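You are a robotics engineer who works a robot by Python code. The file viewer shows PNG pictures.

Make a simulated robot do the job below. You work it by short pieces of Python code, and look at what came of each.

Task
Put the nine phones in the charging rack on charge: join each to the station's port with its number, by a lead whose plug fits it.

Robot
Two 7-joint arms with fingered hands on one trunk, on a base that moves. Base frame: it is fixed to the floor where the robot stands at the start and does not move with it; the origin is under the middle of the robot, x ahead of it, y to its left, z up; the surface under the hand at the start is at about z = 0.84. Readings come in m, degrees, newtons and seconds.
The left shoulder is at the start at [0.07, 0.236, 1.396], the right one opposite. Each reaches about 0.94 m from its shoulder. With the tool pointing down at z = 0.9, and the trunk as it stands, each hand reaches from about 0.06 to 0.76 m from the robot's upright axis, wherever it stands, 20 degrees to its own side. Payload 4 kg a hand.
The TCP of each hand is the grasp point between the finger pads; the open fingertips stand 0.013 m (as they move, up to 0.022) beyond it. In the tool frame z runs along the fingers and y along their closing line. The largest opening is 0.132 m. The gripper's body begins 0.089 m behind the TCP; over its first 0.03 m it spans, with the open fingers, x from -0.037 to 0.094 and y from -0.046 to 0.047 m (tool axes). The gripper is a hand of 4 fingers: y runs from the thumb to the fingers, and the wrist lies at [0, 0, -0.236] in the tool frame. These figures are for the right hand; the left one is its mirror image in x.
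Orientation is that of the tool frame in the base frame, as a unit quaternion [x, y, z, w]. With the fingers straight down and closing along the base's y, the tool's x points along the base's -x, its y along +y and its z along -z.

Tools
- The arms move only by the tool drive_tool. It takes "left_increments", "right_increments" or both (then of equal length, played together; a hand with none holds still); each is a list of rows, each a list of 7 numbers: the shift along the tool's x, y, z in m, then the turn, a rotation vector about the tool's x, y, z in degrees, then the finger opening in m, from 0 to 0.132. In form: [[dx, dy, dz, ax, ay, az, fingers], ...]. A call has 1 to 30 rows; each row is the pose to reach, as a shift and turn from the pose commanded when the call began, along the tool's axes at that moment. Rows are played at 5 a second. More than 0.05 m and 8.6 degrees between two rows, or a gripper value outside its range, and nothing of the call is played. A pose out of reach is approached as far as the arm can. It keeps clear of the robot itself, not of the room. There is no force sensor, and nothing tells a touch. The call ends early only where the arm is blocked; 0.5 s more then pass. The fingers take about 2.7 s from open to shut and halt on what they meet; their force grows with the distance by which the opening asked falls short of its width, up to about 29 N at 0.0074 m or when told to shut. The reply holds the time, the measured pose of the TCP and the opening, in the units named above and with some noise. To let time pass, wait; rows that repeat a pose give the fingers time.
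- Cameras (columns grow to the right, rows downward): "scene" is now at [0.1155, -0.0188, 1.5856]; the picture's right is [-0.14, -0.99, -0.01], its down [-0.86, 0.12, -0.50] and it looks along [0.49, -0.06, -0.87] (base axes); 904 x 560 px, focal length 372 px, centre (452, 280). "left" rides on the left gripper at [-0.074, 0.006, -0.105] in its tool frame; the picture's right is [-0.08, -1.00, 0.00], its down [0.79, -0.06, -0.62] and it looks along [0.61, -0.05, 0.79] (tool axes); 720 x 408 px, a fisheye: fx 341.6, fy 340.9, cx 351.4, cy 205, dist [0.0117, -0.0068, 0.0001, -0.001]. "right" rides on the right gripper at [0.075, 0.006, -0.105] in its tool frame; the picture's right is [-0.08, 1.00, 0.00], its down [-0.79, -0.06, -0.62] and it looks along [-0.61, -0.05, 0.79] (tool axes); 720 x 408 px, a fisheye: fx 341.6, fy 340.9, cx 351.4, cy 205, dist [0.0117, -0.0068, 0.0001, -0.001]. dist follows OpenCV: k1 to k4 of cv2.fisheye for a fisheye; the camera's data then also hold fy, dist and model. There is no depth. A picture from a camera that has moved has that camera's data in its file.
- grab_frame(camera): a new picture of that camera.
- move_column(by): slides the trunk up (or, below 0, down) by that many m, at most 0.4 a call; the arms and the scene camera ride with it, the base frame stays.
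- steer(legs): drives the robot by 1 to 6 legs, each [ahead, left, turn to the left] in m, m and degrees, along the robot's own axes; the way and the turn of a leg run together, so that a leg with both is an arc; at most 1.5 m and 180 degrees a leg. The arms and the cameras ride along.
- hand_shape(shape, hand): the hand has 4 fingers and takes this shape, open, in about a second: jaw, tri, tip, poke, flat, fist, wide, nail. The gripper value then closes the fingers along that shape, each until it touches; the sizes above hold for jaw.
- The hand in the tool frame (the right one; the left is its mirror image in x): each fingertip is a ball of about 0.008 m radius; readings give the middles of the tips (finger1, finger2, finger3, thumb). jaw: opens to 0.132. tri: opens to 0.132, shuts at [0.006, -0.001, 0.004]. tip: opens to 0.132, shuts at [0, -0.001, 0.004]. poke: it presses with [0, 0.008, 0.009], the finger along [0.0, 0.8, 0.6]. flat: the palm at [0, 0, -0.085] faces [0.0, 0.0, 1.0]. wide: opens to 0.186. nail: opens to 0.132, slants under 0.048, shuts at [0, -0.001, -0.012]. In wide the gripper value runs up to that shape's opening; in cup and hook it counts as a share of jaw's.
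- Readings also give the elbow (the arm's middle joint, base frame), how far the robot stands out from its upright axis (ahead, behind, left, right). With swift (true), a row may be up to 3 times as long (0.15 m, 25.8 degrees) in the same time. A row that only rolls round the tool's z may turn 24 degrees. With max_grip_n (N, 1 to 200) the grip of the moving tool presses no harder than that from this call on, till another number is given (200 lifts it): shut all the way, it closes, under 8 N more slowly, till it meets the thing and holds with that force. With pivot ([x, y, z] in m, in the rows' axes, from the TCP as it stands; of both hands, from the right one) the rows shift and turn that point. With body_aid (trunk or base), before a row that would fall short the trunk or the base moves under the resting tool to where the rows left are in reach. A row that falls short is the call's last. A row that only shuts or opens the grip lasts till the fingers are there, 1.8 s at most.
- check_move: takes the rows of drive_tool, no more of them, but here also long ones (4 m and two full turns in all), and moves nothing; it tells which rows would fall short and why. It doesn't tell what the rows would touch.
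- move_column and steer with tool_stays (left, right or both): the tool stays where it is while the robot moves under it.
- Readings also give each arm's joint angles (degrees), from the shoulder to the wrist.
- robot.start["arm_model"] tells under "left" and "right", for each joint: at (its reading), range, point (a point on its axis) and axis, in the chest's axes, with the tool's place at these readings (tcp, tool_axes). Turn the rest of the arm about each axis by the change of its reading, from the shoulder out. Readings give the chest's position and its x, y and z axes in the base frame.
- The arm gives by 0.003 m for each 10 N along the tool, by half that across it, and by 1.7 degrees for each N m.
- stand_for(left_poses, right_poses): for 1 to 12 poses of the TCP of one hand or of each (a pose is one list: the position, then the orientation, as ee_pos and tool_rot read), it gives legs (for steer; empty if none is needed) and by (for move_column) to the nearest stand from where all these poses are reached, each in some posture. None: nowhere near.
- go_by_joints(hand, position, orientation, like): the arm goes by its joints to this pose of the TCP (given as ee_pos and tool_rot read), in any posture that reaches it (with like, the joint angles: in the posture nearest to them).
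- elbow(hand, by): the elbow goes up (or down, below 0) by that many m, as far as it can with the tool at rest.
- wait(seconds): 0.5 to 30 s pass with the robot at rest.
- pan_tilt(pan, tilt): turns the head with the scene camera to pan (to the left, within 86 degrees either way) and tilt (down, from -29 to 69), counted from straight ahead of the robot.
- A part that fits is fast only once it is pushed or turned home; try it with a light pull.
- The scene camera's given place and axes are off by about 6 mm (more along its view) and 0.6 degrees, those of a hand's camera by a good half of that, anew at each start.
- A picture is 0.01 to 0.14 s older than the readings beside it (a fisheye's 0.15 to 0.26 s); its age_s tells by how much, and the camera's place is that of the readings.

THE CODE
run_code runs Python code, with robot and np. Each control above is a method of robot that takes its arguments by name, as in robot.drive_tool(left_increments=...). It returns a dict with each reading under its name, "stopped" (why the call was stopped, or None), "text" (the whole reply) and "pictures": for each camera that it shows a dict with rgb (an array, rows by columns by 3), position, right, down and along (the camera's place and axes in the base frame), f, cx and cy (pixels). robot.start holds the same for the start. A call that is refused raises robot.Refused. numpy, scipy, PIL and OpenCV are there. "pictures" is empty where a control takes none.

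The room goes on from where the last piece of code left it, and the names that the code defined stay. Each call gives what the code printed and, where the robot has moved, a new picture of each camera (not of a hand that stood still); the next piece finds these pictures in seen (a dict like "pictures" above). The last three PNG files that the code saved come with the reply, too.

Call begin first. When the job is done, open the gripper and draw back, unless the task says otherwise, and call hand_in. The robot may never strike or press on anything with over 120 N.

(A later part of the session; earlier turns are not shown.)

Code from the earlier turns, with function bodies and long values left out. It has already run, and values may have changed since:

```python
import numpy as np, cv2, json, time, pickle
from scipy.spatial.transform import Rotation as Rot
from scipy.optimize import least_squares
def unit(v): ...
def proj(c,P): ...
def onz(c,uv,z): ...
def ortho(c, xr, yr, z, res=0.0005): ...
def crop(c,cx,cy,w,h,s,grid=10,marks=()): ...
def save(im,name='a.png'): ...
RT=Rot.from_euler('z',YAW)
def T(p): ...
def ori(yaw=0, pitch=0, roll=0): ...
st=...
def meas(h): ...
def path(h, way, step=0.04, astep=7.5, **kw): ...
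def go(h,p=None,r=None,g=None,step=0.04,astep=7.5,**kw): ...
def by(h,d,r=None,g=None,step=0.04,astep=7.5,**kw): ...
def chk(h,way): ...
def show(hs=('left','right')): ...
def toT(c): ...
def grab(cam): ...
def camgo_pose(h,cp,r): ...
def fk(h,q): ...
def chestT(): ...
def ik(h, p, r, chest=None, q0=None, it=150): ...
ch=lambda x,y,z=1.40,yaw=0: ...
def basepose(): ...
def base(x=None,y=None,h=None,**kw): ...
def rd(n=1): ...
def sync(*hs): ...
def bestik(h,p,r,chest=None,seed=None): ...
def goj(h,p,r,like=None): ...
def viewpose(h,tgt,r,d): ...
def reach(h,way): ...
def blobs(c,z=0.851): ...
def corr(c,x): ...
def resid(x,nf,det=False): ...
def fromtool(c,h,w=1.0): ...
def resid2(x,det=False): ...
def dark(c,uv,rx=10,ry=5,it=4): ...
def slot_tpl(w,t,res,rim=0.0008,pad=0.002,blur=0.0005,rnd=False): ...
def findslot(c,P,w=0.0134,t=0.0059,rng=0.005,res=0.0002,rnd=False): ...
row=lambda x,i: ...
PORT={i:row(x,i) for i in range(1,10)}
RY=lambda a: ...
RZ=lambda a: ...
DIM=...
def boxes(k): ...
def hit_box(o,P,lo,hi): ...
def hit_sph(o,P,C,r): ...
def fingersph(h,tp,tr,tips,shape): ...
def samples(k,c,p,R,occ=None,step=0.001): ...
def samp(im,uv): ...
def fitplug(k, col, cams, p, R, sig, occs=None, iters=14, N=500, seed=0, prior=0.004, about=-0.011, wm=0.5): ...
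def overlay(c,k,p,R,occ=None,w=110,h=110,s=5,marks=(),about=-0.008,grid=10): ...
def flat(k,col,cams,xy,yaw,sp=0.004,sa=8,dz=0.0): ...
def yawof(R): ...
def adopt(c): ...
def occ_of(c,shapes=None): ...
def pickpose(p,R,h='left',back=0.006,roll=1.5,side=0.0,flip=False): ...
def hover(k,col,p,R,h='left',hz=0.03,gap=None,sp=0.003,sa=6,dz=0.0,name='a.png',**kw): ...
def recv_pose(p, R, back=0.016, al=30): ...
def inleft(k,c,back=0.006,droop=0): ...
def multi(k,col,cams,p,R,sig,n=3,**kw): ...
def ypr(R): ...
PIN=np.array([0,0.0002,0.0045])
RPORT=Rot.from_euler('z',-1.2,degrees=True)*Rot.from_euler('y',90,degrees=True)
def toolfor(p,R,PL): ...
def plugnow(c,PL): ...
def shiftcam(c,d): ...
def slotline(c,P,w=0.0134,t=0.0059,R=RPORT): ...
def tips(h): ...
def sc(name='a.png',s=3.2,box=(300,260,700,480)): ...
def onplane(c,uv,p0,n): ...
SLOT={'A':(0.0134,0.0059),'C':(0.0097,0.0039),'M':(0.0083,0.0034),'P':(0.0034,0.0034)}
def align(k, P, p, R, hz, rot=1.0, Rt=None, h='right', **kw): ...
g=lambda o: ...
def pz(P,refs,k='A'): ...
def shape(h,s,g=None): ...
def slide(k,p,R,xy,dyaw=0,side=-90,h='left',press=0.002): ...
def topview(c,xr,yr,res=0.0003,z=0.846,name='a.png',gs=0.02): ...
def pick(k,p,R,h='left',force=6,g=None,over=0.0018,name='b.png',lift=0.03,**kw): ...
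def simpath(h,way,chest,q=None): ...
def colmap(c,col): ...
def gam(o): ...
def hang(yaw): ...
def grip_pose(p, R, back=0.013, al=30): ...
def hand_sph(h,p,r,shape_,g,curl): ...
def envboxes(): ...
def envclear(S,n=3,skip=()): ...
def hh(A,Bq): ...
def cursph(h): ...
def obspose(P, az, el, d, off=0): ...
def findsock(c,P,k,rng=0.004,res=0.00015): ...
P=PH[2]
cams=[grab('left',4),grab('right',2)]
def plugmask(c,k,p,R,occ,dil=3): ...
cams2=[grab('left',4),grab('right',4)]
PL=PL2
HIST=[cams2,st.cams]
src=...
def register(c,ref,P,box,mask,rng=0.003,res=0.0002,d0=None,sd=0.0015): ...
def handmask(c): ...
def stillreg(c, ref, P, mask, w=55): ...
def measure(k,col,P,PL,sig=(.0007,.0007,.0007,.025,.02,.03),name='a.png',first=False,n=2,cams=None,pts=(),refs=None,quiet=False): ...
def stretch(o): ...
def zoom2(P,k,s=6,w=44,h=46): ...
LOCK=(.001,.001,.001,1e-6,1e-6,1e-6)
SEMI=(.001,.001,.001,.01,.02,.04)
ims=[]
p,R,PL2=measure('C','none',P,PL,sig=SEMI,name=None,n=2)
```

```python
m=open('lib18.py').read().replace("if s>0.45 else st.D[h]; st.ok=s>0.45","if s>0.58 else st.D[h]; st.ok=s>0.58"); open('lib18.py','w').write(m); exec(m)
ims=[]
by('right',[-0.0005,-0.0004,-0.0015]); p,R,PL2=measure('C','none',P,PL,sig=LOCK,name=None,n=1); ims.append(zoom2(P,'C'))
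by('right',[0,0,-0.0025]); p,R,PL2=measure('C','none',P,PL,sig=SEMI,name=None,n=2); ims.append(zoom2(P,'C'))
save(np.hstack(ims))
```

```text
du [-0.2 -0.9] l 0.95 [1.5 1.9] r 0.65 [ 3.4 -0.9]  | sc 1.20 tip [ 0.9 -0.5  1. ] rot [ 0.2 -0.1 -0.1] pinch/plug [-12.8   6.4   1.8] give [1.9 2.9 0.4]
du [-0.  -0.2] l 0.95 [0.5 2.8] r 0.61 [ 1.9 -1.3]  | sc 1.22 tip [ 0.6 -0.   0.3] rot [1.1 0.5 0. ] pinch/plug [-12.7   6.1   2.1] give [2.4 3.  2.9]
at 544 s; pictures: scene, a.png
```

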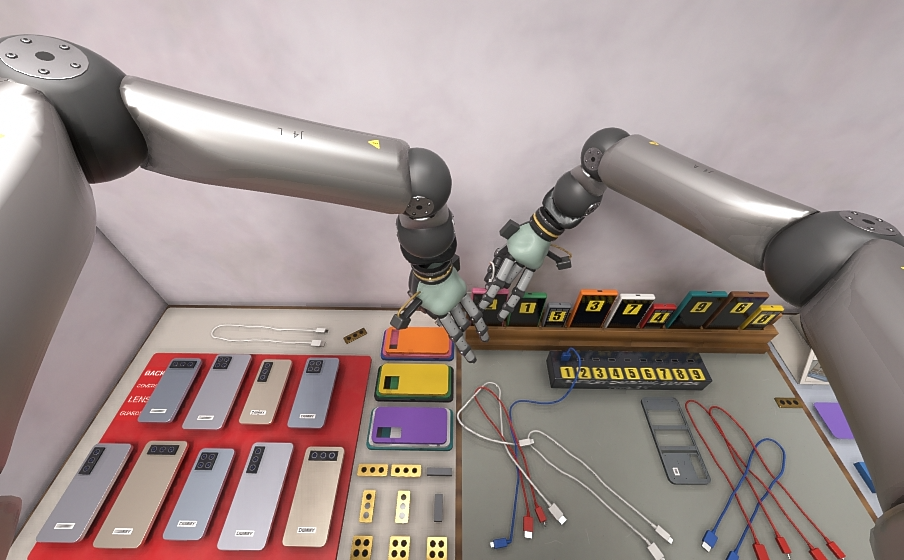

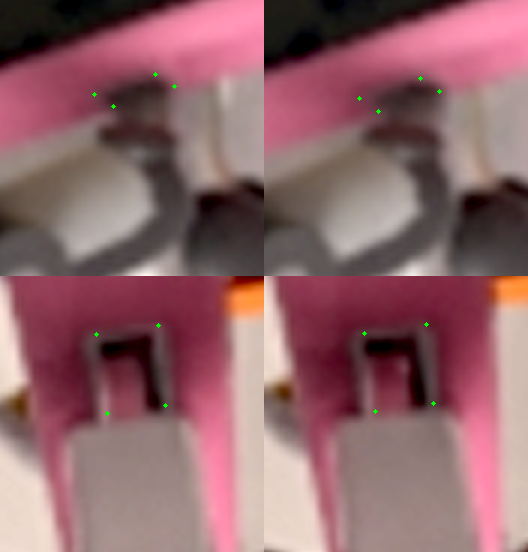

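```python
ims=[]
for i in range(3):
    by('right',[-0.0007,-0.0002,0]); p,R,PL2=measure('C','none',P,PL,sig=SEMI,name=None,n=1); ims.append(zoom2(P,'C'))
    if st.tip[2]<-0.001: break
save(np.hstack(ims))
```

```text
du [ 0.  -0.7] l 0.95 [0.9 2.4] r 0.64 [ 2.4 -0.6]  | sc 1.23 tip [ 0.6  0.  -0. ] rot [0.3 0.1 0.1] pinch/plug [-12.7   6.1   2.1] give [2.8 2.8 3.3]
du [ 0.  -0.6] l 0.94 [0.7 2.6] r 0.58 [2.3 0.4]  | sc 1.20 tip [ 0.1 -1.4  0.7] rot [-0.1 -0.6 -0.1] pinch/plug [-12.    7.3   1.9] give [3.2 2.5 2.9]
du [-0.4 -1.2] l 0.92 [1.8 2. ] r 0.52 [2.3 0.4]  | sc 1.25 tip [-1.2 -1.3 -0.5] rot [-0.5 -0.8 -0.3] pinch/plug [-12.7   5.6   1.7] give [2.6 2.9 1.4]
at 547 s; pictures: scene, a.png
```

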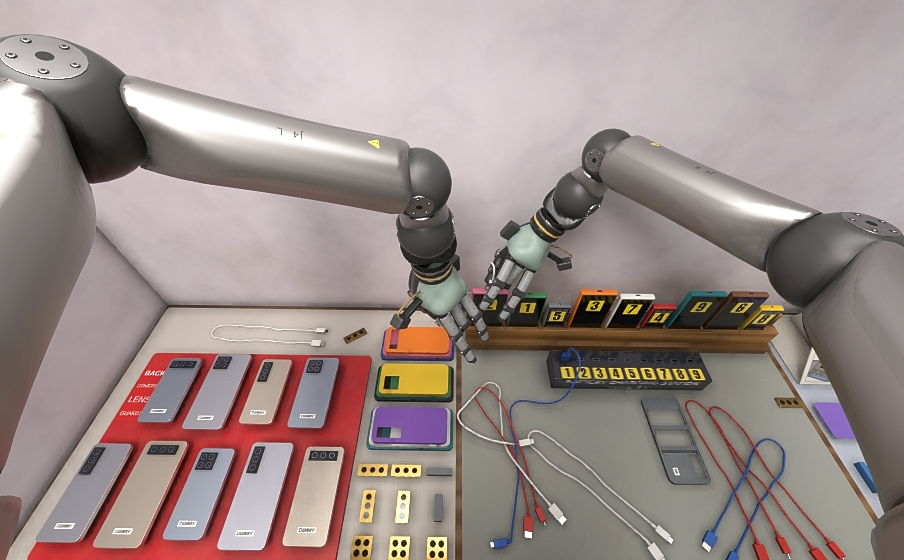

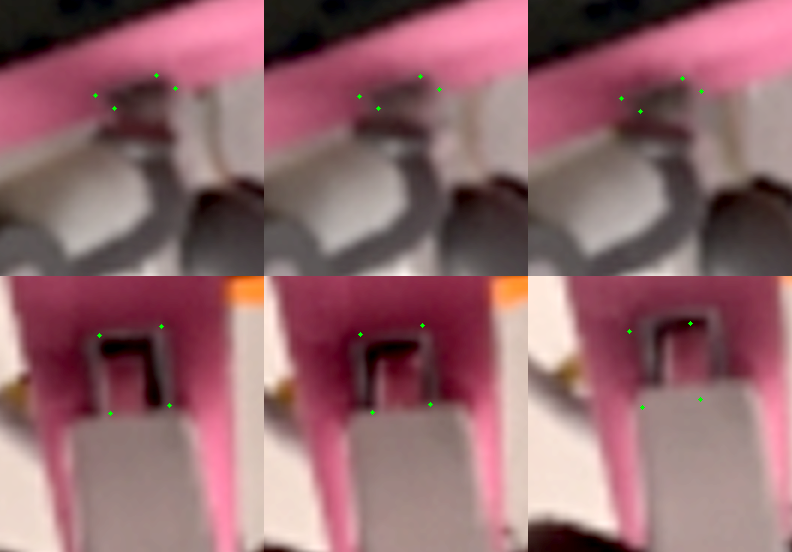

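```python
ims=[]
by('right',[0.0007,0,-0.001],max_grip_n=25)
for i in range(3):
    by('right',[0,-0.0002,-0.002]); p,R,PL2=measure('C','none',P,PL,sig=SEMI,name=None,n=1); ims.append(zoom2(P,'C'))
    if abs(st.e[0])>6: break
save(np.hstack(ims),'b.png'); save(gam(st.ov)); print(tips('right'))
```

```text
du [-0.7 -0.9] l 0.92 [1.7 2.8] r 0.48 [2.3 0.4]  | sc 1.22 tip [-1.2 -1.6 -0.9] rot [ 0.  -0.6 -0.3] pinch/plug [-12.    6.    2.3] give [2.5 1.5 3.7]
du [-0.3 -1. ] l 0.92 [1.6 2.5] r 0.40 [2.3 0.4]  | sc 1.20 tip [-0.9 -0.4 -1. ] rot [ 0.7 -0.7 -0.3] pinch/plug [-11.6   6.5   2.3] give [2.5 2.9 5.2]
du [-0.3 -0.7] l 0.91 [0.6 3.3] r 0.00 [2.3 0.4]  | sc 1.06 tip [-2.  -1.  -6.7] rot [-2.3  0.8 -0.1] pinch/plug [-14.    6.4   2.6] give [2.3 3.5 4.7]
(0.0041, [[23, 78, 4], [0, 10, 6], [-24, 79, 3], [0, -8, 2]])
at 551 s; pictures: scene, right, b.png, a.png
```

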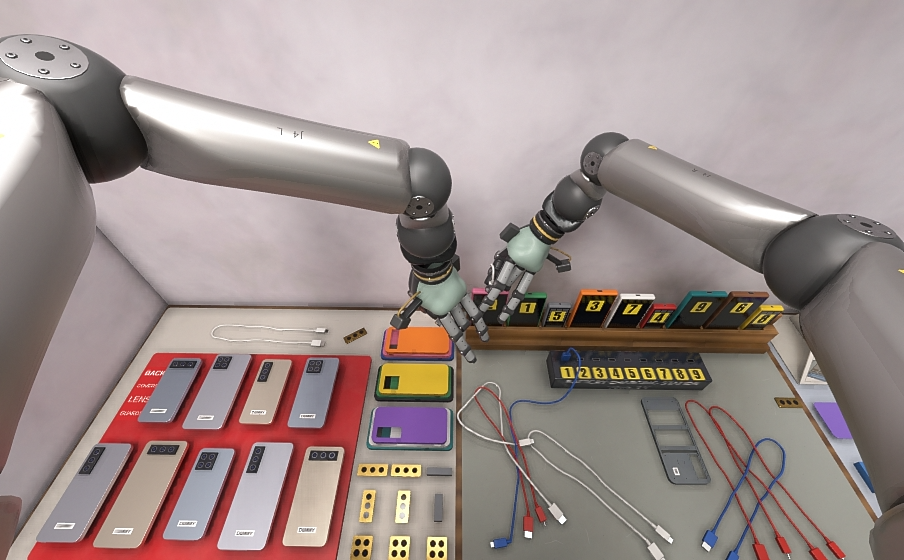

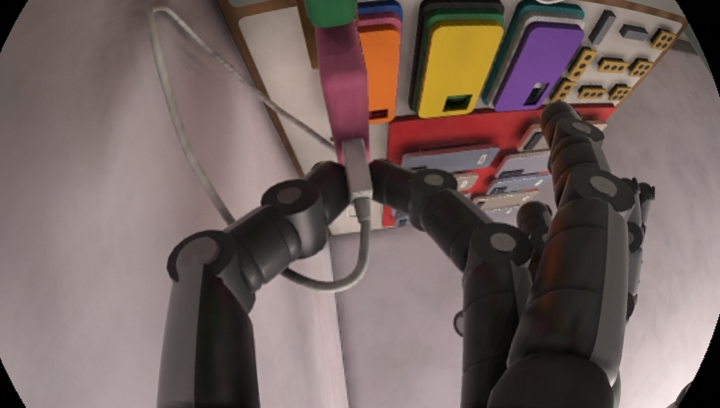

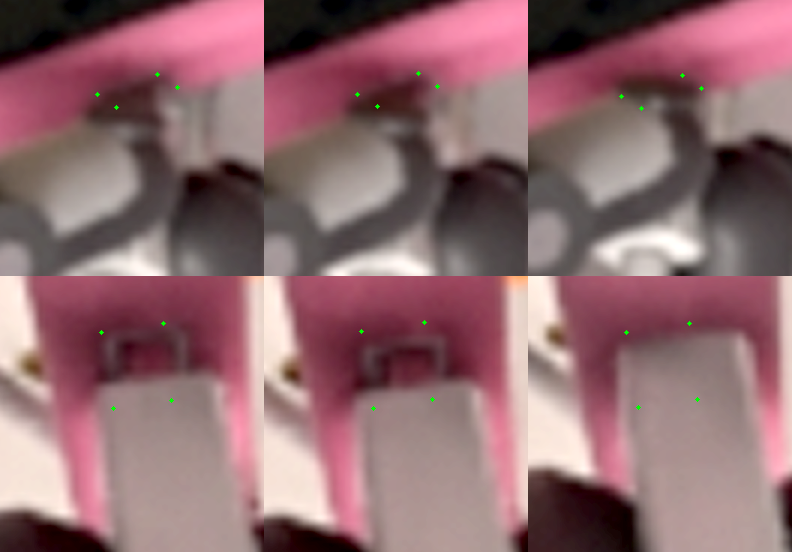

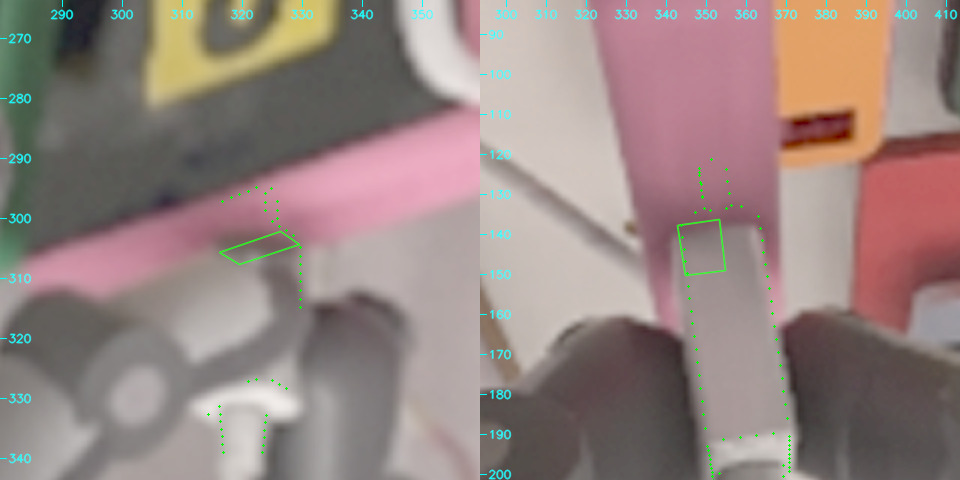

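```python
ims=[]
def snap(): 
    rd(); cs=[grab(h,2) for h in ('left','right')]; print('give',np.round(T(meas('right')[0]-st.cmd['right'][0])*1000,1),tips('right')[0])
    return np.vstack([stretch(crop(cs[0],*(proj(st.cl,P)+[0,12]),50,60,5,0)),stretch(crop(cs[1],352,150,50,60,5,0))])
ims.append(snap()); by('right',[0,0,-0.003],step=0.0015); ims.append(snap())
by('right',[0,0,0.007],step=0.003); ims.append(snap())
go('right',g=0.018); ims.append(snap())
by('right',[0,-0.03,0.02],step=0.008); ims.append(snap())
save(np.hstack(ims))
```

```text
give [2.4 3.4 4.6] 0.0041
give [2.6 4.3 4.6] 0.0041
give [ 1.9  2.9 -0.6] 0.0041
give [ 2.   2.7 -0.7] 0.0174
give [ 2.9 -0.3  0.8] 0.0174
at 557 s; pictures: scene, right, a.png
```

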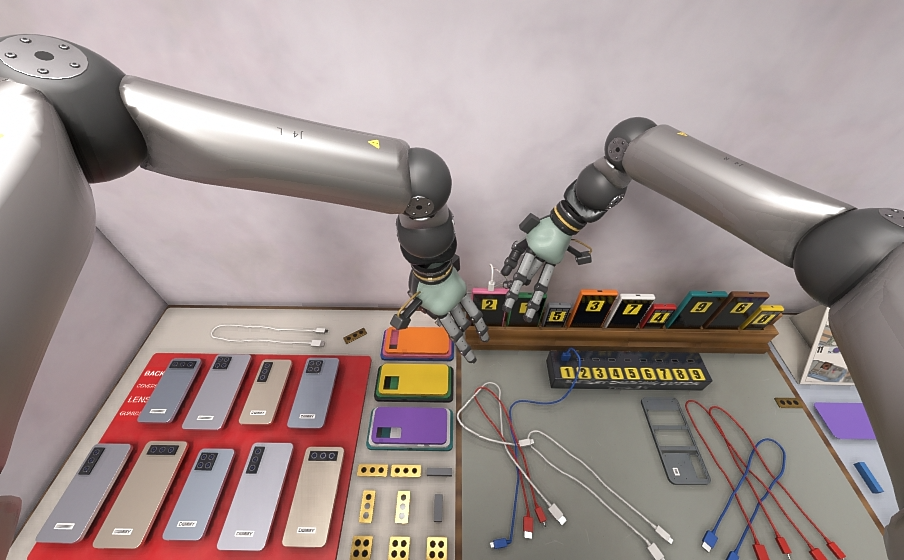

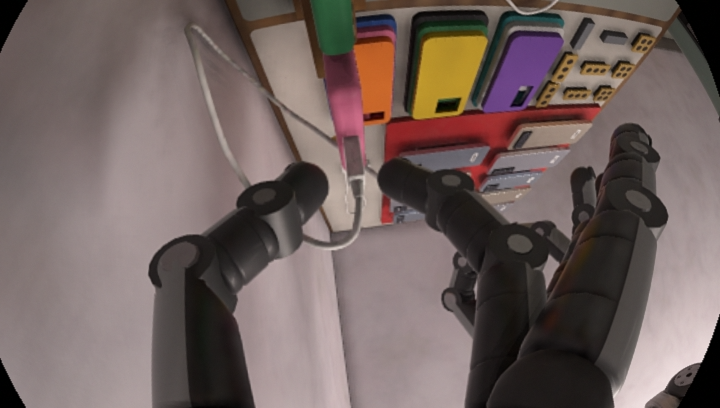

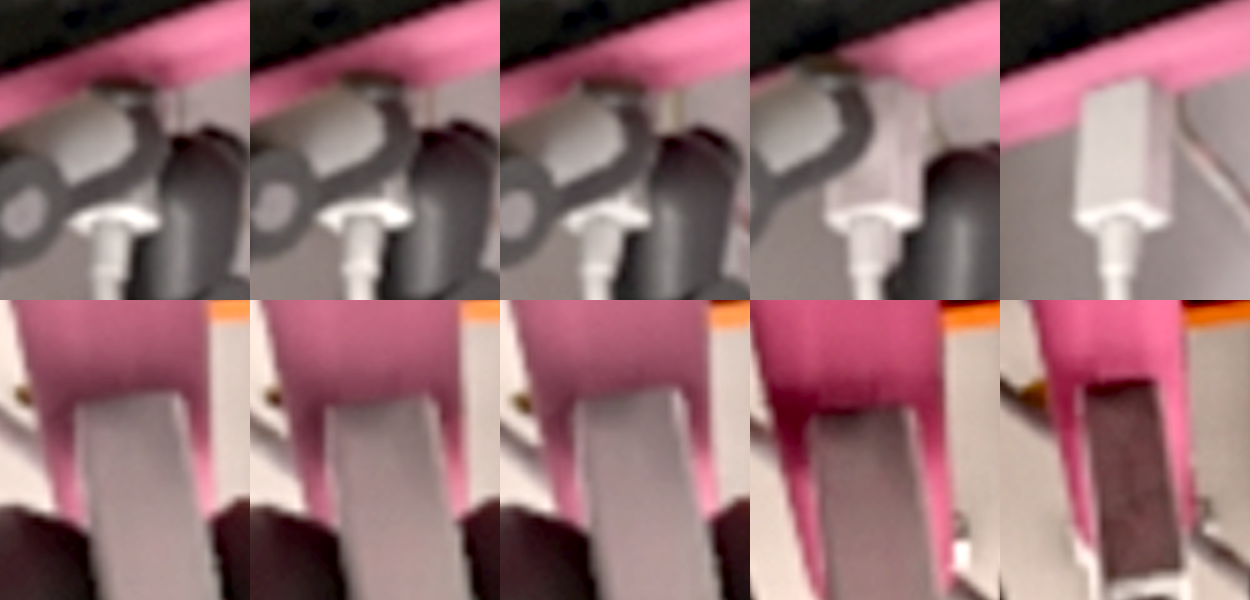

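```python
st.ph.add(2); sync()
by('right',[-0.02,-0.05,0.06]); go('right',[0.58,-0.05,1.14],ori(90,30),0.04)
path('left',[([0.60,0.33,1.15],ori(140,0),None),([0.47,0.33,1.17],ori(135,0),None)],step=0.012)
print(base(0.0,0.05,0,tool_stays='left')); c=look('left'); print(tips('left')); show()
```

```text
[ 0.0052  0.0513 -0.5   ]
(0.0099, [[-23, 85, 1], [1, 12, -11], [24, 78, 3], [0, -15, -13]])
left T [0.4721 0.3306 1.1729] err mm [-0.7  1.3 -0.5] deg [-0.  -0.1 -0. ] gap 0.0099 J [123.8, 54.7, -118.3, 116.9, -81.0, 17.1, 14.2] elb [0.27 0.55 1.51]
right T [ 0.4403 -0.2766  1.141 ] err mm [-0.6  0.7  0. ] deg [-0.  -0.   0.1] gap 0.0378 J [91.8, 78.7, -87.5, 112.9, -76.4, 26.3, -52.3] elb [ 0.17 -0.52  1.4 ]
at 572 s; pictures: scene, right, left
```

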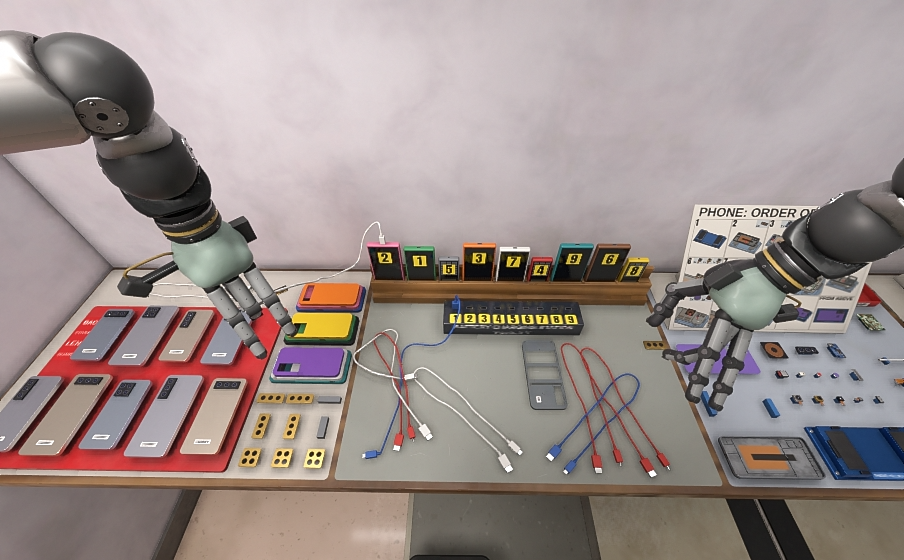

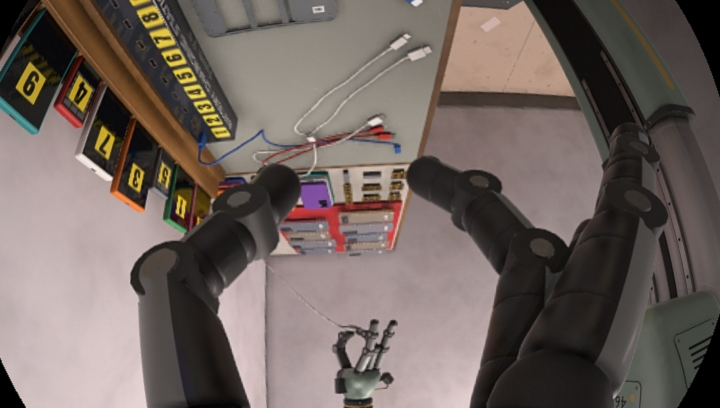

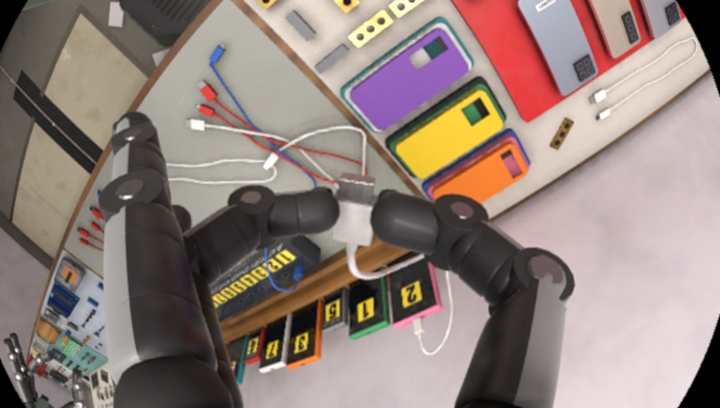

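```python
src=r'''
def HOR(ya,droop=8): return RZ(ya)*RY(-90-droop)*ori(90,30)
RY=lambda a: RT*Rot.from_euler('y',a,degrees=True)*RT.inv()
RZ=lambda a: Rot.from_euler('z',a,degrees=True)
def inleft(k,c,back=0.006,droop=0,zz=-0.004):
    Rl=Rot.from_matrix(np.array([[-1,0,0],[0,1,0],[0,0,-1.]]).T)*Rot.from_euler('y',-droop,degrees=True)
    yc=(c['tips']['left'][1][1]+c['tips']['left'][3][1])/2+0.001
    return c['tp']+c['tr'].apply(np.array([0,yc,zz])+Rl.apply([back,0,0])),c['tr']*Rl
def ho_fit(k,col,p=None,R=None,sig=(.002,.001,.002,.08,.15,.1),n=4,name='a.png',pts=(),cams=None,back=0.005):
    if cams is None: rd(); cams=[grab('left',2),grab('right',2)]
    cl,cr=cams
    if p is None: p,R=inleft(k,cl,back,10)
    p,R,s=multi(k,col,cams,p,R,sig,n=n,about=-0.006,pts=pts); st.cl,st.cr=cl,cr; st.cams=cams
    print('plug',p,ypr(R),'sc %.2f'%s,'in left',np.round(cl['tr'].inv().apply(p-cl['tp'])*1000,1),'right pinch in plug',np.round(R.inv().apply(cr['tp']+cr['tr'].apply(PIN)-p)*1000,1))
    if name: save(np.hstack([stretch(overlay(c,k,p,R,occ_of(c),w=120,h=120,s=4)) for c in cams]),name)
    return p,R
def ho_prep(k,col,dist=0.07,**kw):
    cl=look('left'); p,R=inleft(k,cl,0.005,8); pR,rR=recv_pose(p,R); zR=T(rR.apply([0,0,1])); sync('right')
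    way=[(pR-0.17*zR+[0,0,0.01],rR)]
    if not reach('right',way): print(chk('right',way)); return
    go('right',*way[0],0.036,step=0.03); sync('right'); go('right',pR-dist*zR,rR,step=0.02)
    return ho_fit(k,col,**kw)
def ho_in(k,col,p,R,back=0.017,**kw):
    adopt(st.cr); pR,rR=recv_pose(p,R,back=back); zR=T(rR.apply([0,0,1]))
    path('right',[(pR-0.04*zR,rR,0.03),(pR,rR,None)],step=0.012)
    return ho_fit(k,col,p,R,sig=(.001,.001,.001,.03,.05,.04),n=2,**kw)
def ho_take(k,p,R,back=0.017,force=15):
    cr=st.cr; e=np.array([-back,0,0])-R.inv().apply(cr['tp']+cr['tr'].apply(PIN)-p)
    by('right',R.apply(e),g=0.016); go('right',g=0.0,max_grip_n=force); rd(); print(tips('right'))
    if st.r['right_finger_gap']<0.001: print('nothing in the right hand?'); return
    go('left',g=0.034); by('left',0.035*R.apply([1,0,0])+[0,0,0.004],step=0.012); by('left',0.03*R.apply([1,1,0])+[0,0,0.04],step=0.02)
    cr=look('right'); Rn=cr['tr'].inv()*R
    # first guess: as planned, with the usual tilt that the pinch gives
    Rn=Rot.from_rotvec(Rn.apply([0,1,0])*np.radians(-2))*Rn; p0=cr['tp']+cr['tr'].apply(PIN+Rn.apply([back-0.001,0,0]))
    return (cr['tr'].inv().apply(p0-cr['tp']),Rn)
'''
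open('lib19.py','w').write(src); exec(src)
sync(); path('left',[([0.53,0.15,1.09],ori(70,0),None),([0.55,0.10,1.06],ori(40,0),None)],step=0.015,astep=6)
p,R=ho_prep('A','none'); show()
```

```text
plug [0.552  0.1007 1.061 ] [ 40.4  -6.1 -10.2] sc 1.72 in left [-2.  -1.  -3.4] right pinch in plug [-74.3 -33.8 -10. ]
left T [0.5498 0.1006 1.0578] err mm [-0.2  0.6 -2.2] deg [-0.3 -0.   0.1] gap 0.0099 J [109.4, 12.9, -124.4, 92.9, -58.4, 17.4, -60.1] elb [0.41 0.33 1.5 ]
right T [0.5179 0.0217 1.0486] err mm [ 1.3 -1.5 -3. ] deg [ 0.1 -0.1 -0.2] gap 0.0349 J [50.4, 46.2, -105.7, 93.5, 35.2, 30.6, -124.1] elb [ 0.27 -0.42  1.23]
at 583 s; pictures: scene, right, left, a.png
```

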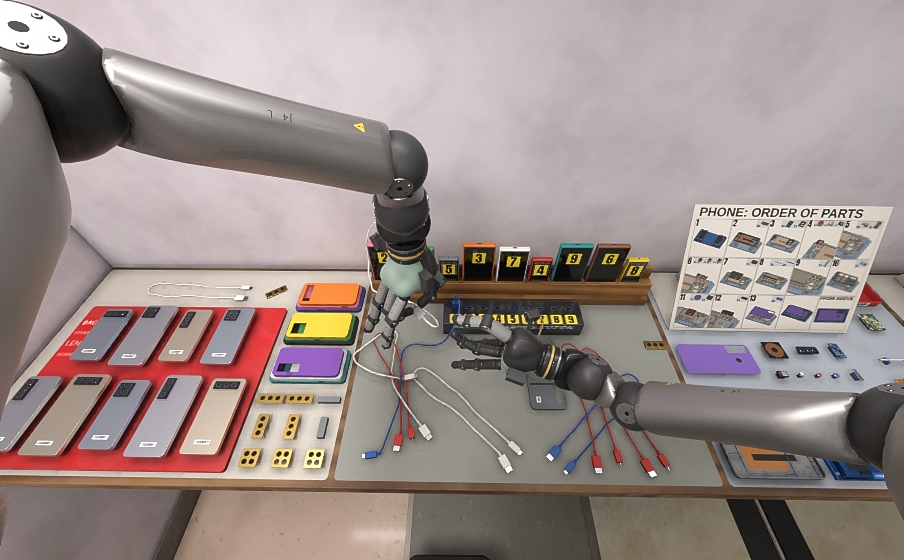

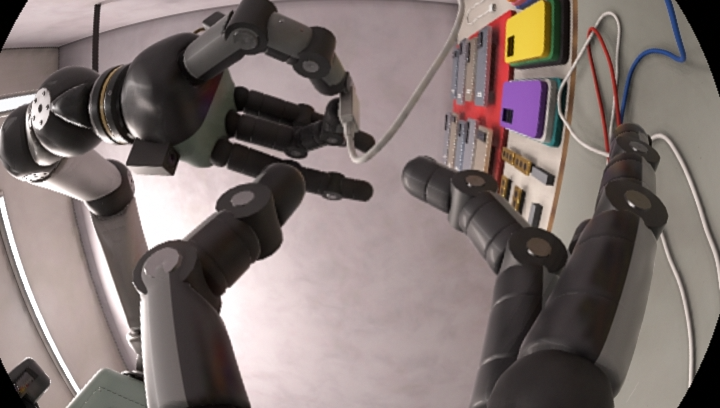

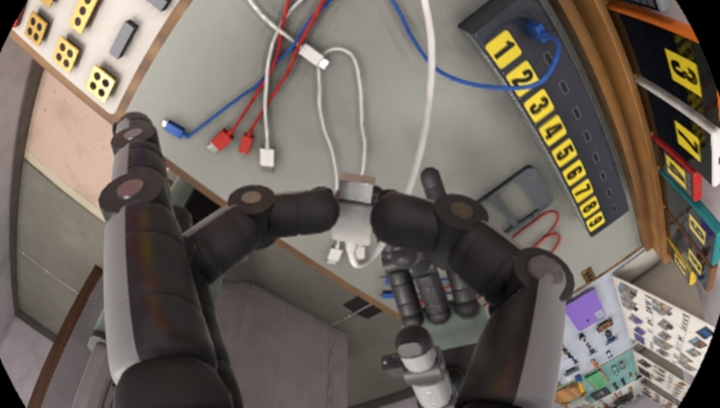

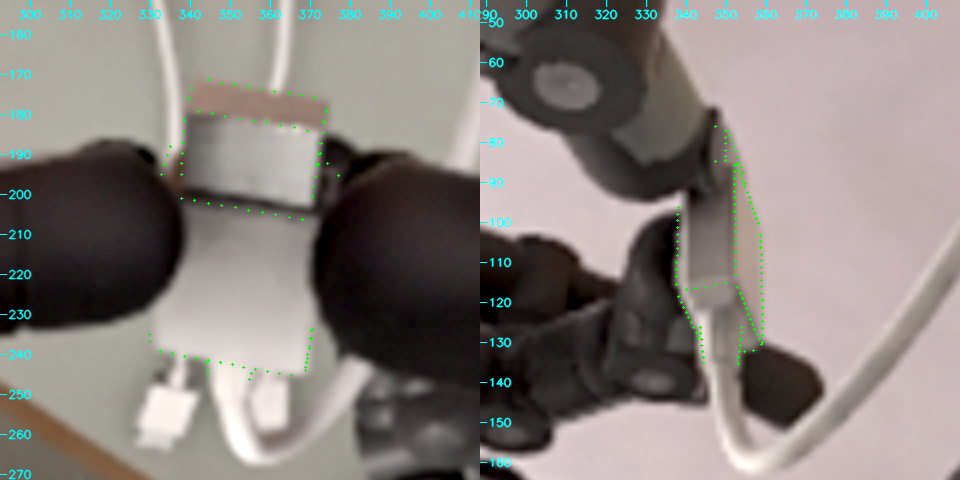

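```python
zR=T(st.cmd['right'][1].apply([0,0,1])); by('right',-0.12*zR+[0,-0.1,0])
path('left',[([0.52,-0.02,1.08],ori(0,0),None)],step=0.015,astep=6); c0=look('left')
path('left',[([0.53,0.0,1.06],ori(28,0),None)],step=0.015,astep=6); 
p,R=ho_prep('A','none',back=0.003); save(c0['rgb'],'b.png')
```

```text
plug [0.5301 0.0001 1.061 ] [28.3 -6.8 -9.8] sc 1.84 in left [-1.7 -1.2 -3.2] right pinch in plug [-71.8 -33.3  -5.6]
at 593 s; pictures: scene, right, left, a.png, b.png
```

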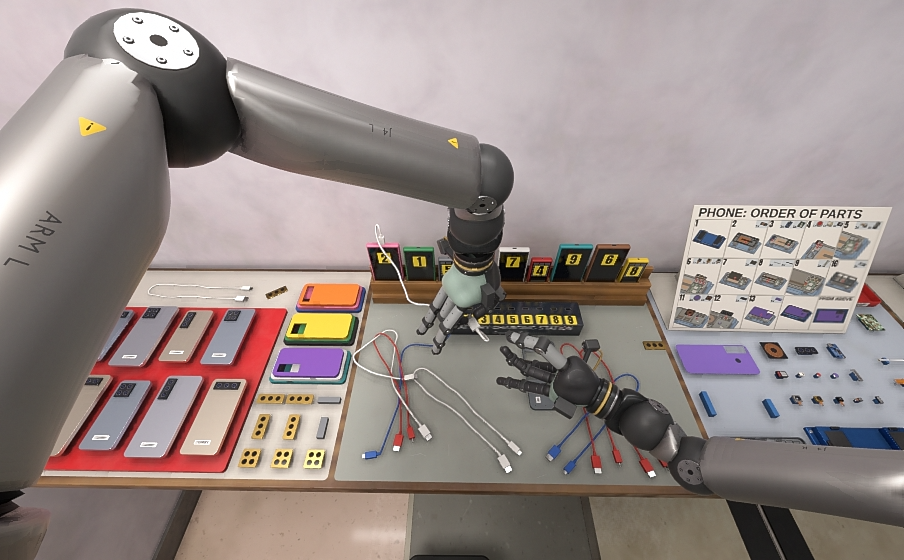

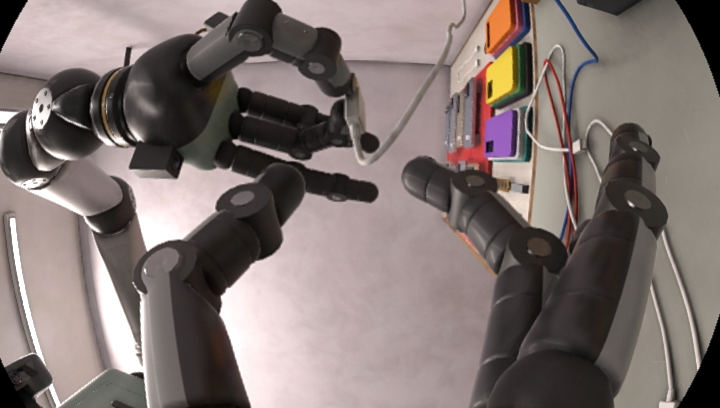

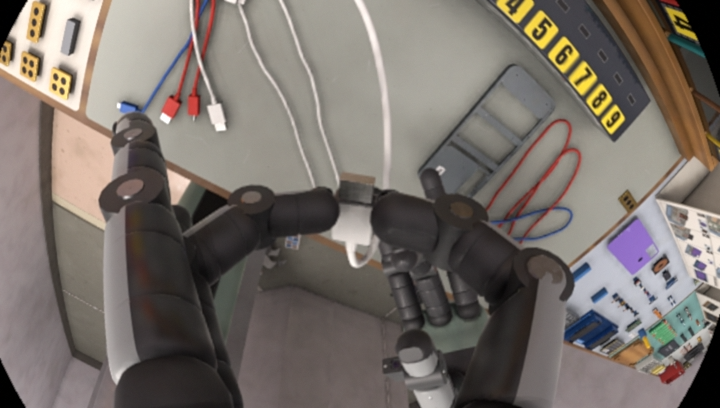

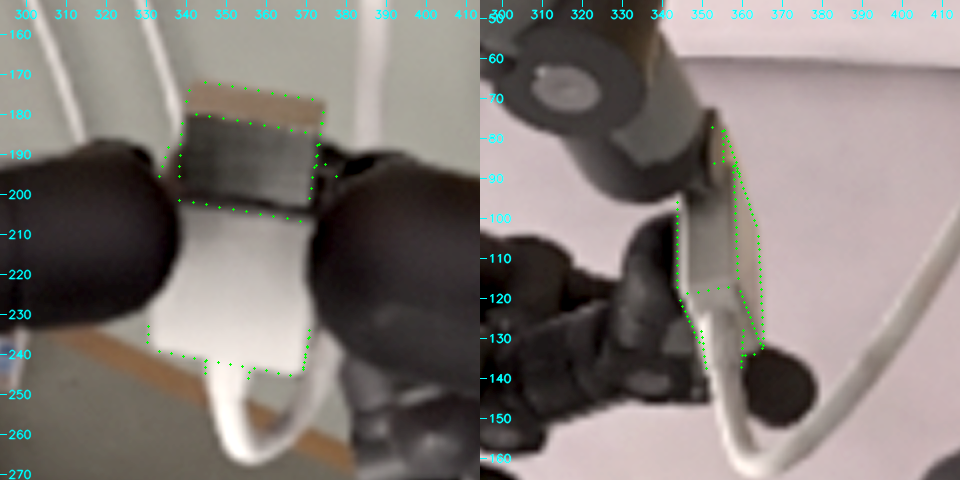

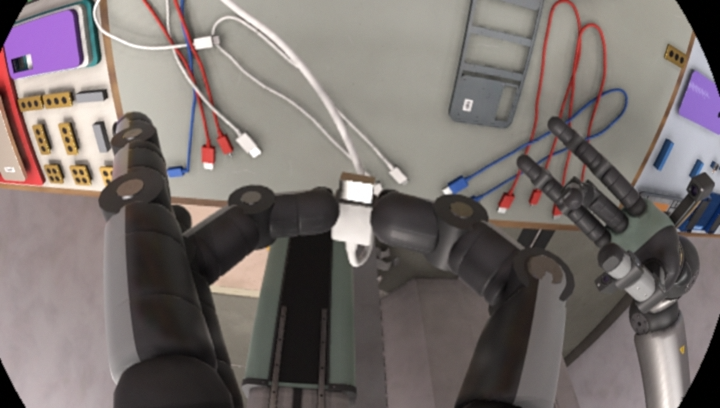

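```python
adopt(st.cr); pR,rR=recv_pose(p,R,back=0.015); zR=T(rR.apply([0,0,1])); nU=R.apply([0,0,1]); sd=R.apply([0,-1,0])
path('right',[(pR-0.03*zR+0.02*sd+0.002*nU,rR,0.022),(pR+0.018*sd+0.002*nU,rR,None)],step=0.01)
c0=look('right')
path('right',[(pR+0.002*nU,rR,None)],step=0.005)
p,R=ho_fit('A','none',p,R,sig=(.001,.001,.001,.03,.05,.04),n=2); save(crop(c0,360,170,260,200,3,0),'b.png'); print(tips('left'))
```

```text
plug [0.5309 0.0004 1.0614] [ 29.   -7.4 -13.3] sc 1.49 in left [-1.9 -0.9 -3.3] right pinch in plug [-16.   -0.5   2.4]
(0.0095, [[-23, 85, 1], [0, 13, -10], [24, 78, 3], [0, -15, -13]])
at 598 s; pictures: scene, right, a.png, b.png
```

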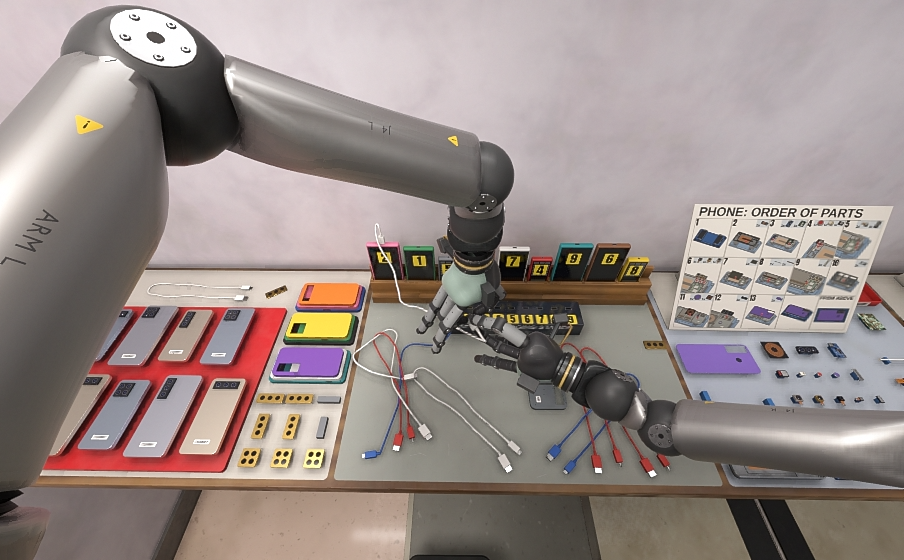

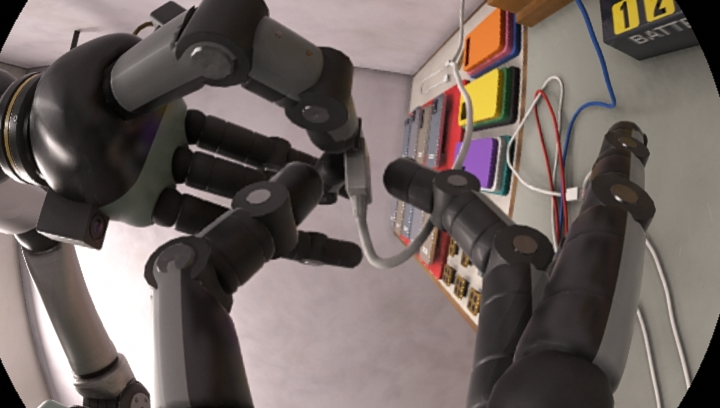

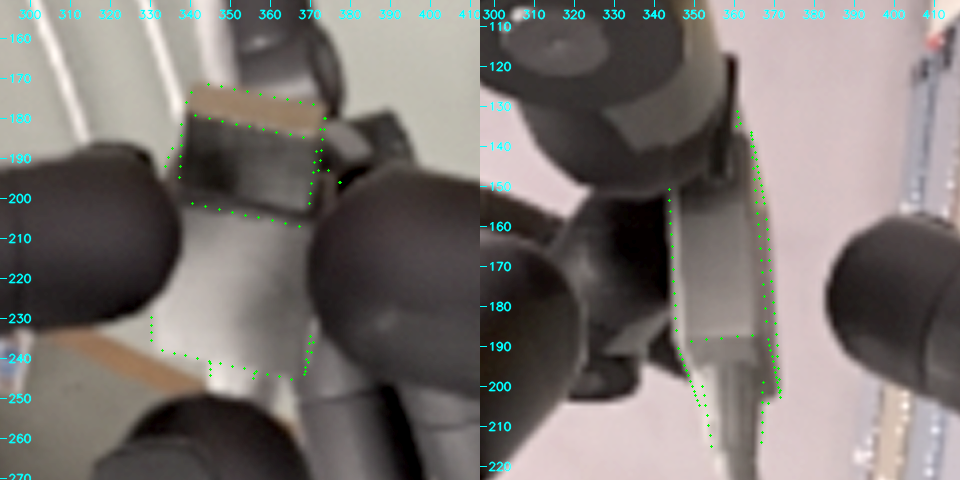

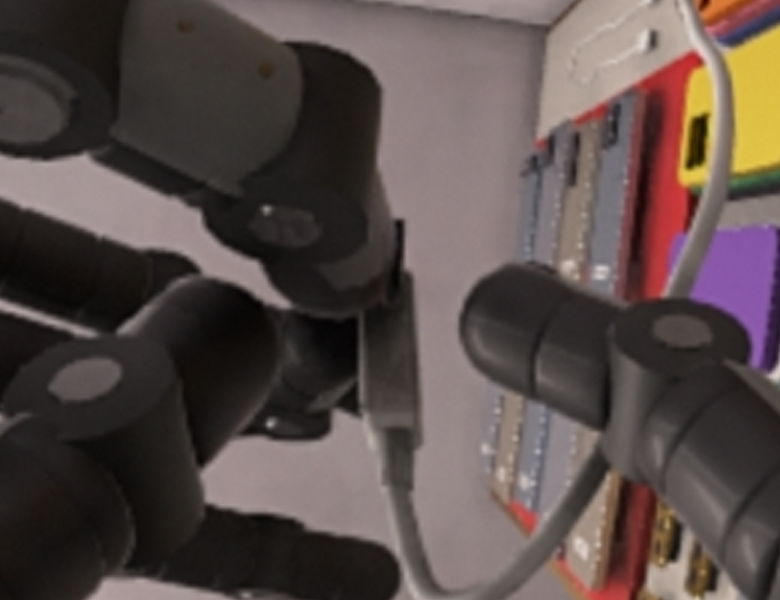

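```python
PL=ho_take('A',p,R,back=0.0155); print(PL[0]*1000)
c=look('right'); p,R=plugnow(c,PL); p,R,s=multi('A','none',[c],p,R,[.001,.0003,.001,.04,.04,.01],n=2); PL=(c['tr'].inv().apply(p-c['tp']),c['tr'].inv()*R); print(s,PL[0]*1000)
save(stretch(overlay(c,'A',p,R,occ_of(c),w=120,h=120,s=4)))
sync(); go('left',[0.45,0.30,1.15],ori(110,0)); shape('left','jaw',0.06)
q,r=toolfor(PORT[2]+[0,0,0.009+0.015],RPORT,PL)
way=[([0.58,-0.01,1.05],r,None)]; print(chk('right',way)); path('right',way,step=0.02,astep=6)
print(base(0.10,0.10,0,tool_stays='both')); show()
```

```text
(0.0069, [[23, 85, 0], [0, 11, 4], [-24, 83, 2], [0, -9, 3]])
[ 7.1233 -0.5074 17.1098]
0.7546480175730831 [ 7.4161  2.6621 17.1448]
every row is in reach
right fingertips at the last pose, as now bent (base frame): [[0.472, -0.167, 1.037], [0.542, -0.172, 1.046], [0.487, -0.13, 1.06], [0.561, -0.18, 1.047]]
[ 0.097   0.0968 -0.3   ]
left T [0.4472 0.2988 1.1481] err mm [0. 0. 0.] deg [0. 0. 0.] gap 0.0609 J [123.8, 48.1, -114.4, 143.2, -73.2, 14.4, 23.1] elb [0.39 0.57 1.53]
right T [ 0.5771 -0.0075  1.0481] err mm [0. 0. 0.] deg [0. 0. 0.] gap 0.0072 J [82.7, 50.5, -94.6, 111.7, -56.2, 6.5, -25.8] elb [ 0.41 -0.39  1.37]
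at 623 s; pictures: scene, right, left, a.png
```

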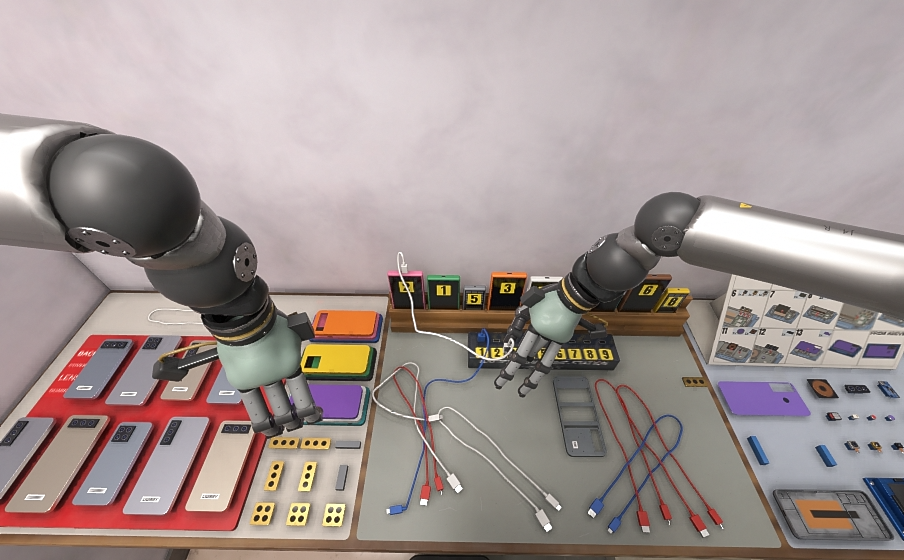

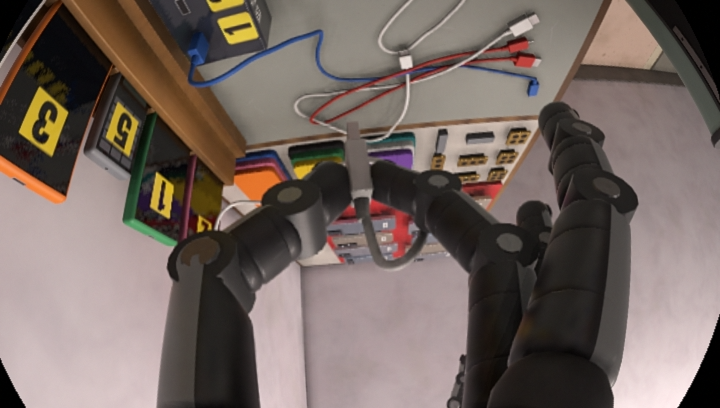

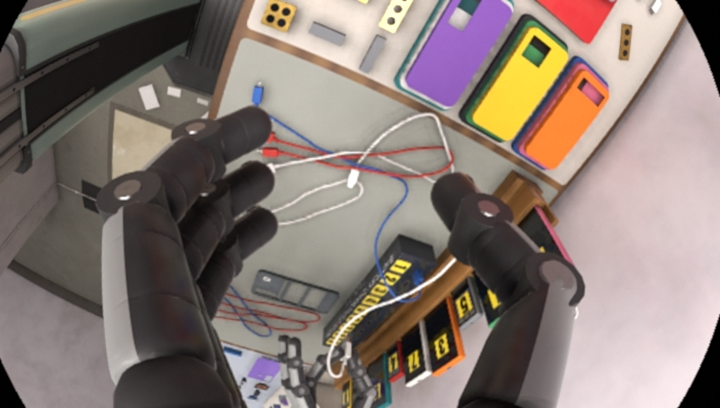

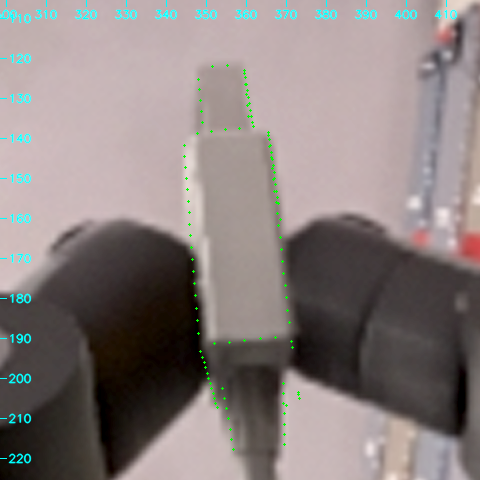

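```python
src=r'''
def plan_obs(P,q,r,opts,shape_='jaw',g=0.06,off=0):
    lo=q-[0,0,0.026]; best=None
    for az,el,d in opts:
        pl,rl=obspose(P,az,el,d,off); SL=hand_sph('left',pl,rl,shape_,g,1)
        m=min(hh(SL,hand_sph('right',q,r,'tip',0.003,1)),hh(SL,hand_sph('right',lo,r,'tip',0.016,None))); e=envclear(SL,1)
        print((az,el,d),np.round(pl,3),'hands',m,e,'ik',ik('left',pl,rl,it=60)[1:])
        if best is None and m>=15 and e[0][0]>=12: best=(pl,rl)
    return best
'''
open('lib19.py','a').write(src); exec(src)
P=PORT[2]; print(envclear(hand_sph('right',q-[0,0,0.026],r,'tip',0.016,None),4))
pl,rl=plan_obs(P+[0,0,0.012],q,r,[(135,30,0.23),(135,30,0.25),(140,30,0.27)])
path('right',[(q+[0,0,0.04],r,None),(q,r,None)],step=0.015)
path('left',[(pl+[-0.06,0.06,0.06],rl,None),(pl,rl,None)],step=0.02); show()
p,R,PL2=measure('A','none',P,PL,sig=(.0015,.002,.001,.12,.04,.08),first=True,refs=[PORT[2],PORT[3],PORT[4]],n=4)
```

```text
[(1, 'station'), (2, 'ph3'), (4, 'rack'), (18, 'ph7')]
(135, 30, 0.23) [0.629 0.061 0.945] hands -13 [(51, 'station')] ik (0.0, 35)
(135, 30, 0.25) [0.617 0.073 0.955] hands 5 [(66, 'station')] ik (0.0, 35)
(140, 30, 0.27) [0.597 0.078 0.965] hands 23 [(80, 'station')] ik (0.0, 32)
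left T [0.5978 0.0756 0.9677] err mm [ 0.9 -2.3  2.4] deg [ 0.3  0.  -0.2] gap 0.0609 J [89.9, 17.1, -116.4, 106.1, -48.9, -23.2, 43.6] elb [0.51 0.41 1.39]
right T [ 0.6936 -0.0115  0.9324] err mm [ 0.9 -1.6  2. ] deg [ 0.   0.1 -0.1] gap 0.0072 J [75.3, 32.6, -100.5, 72.8, -49.3, 16.2, -44.6] elb [ 0.46 -0.3   1.32]
l 0.44 [0. 0.] r 0.88 [0.6 2.4]  | sc 1.83 tip [ 2.1 -0.3 17.5] rot [-0.2 -1.8  0. ] pinch/plug [-14.7   0.1   3.5] give [ 1.  -1.5  2. ]
at 632 s; pictures: scene, right, left, a.png
```

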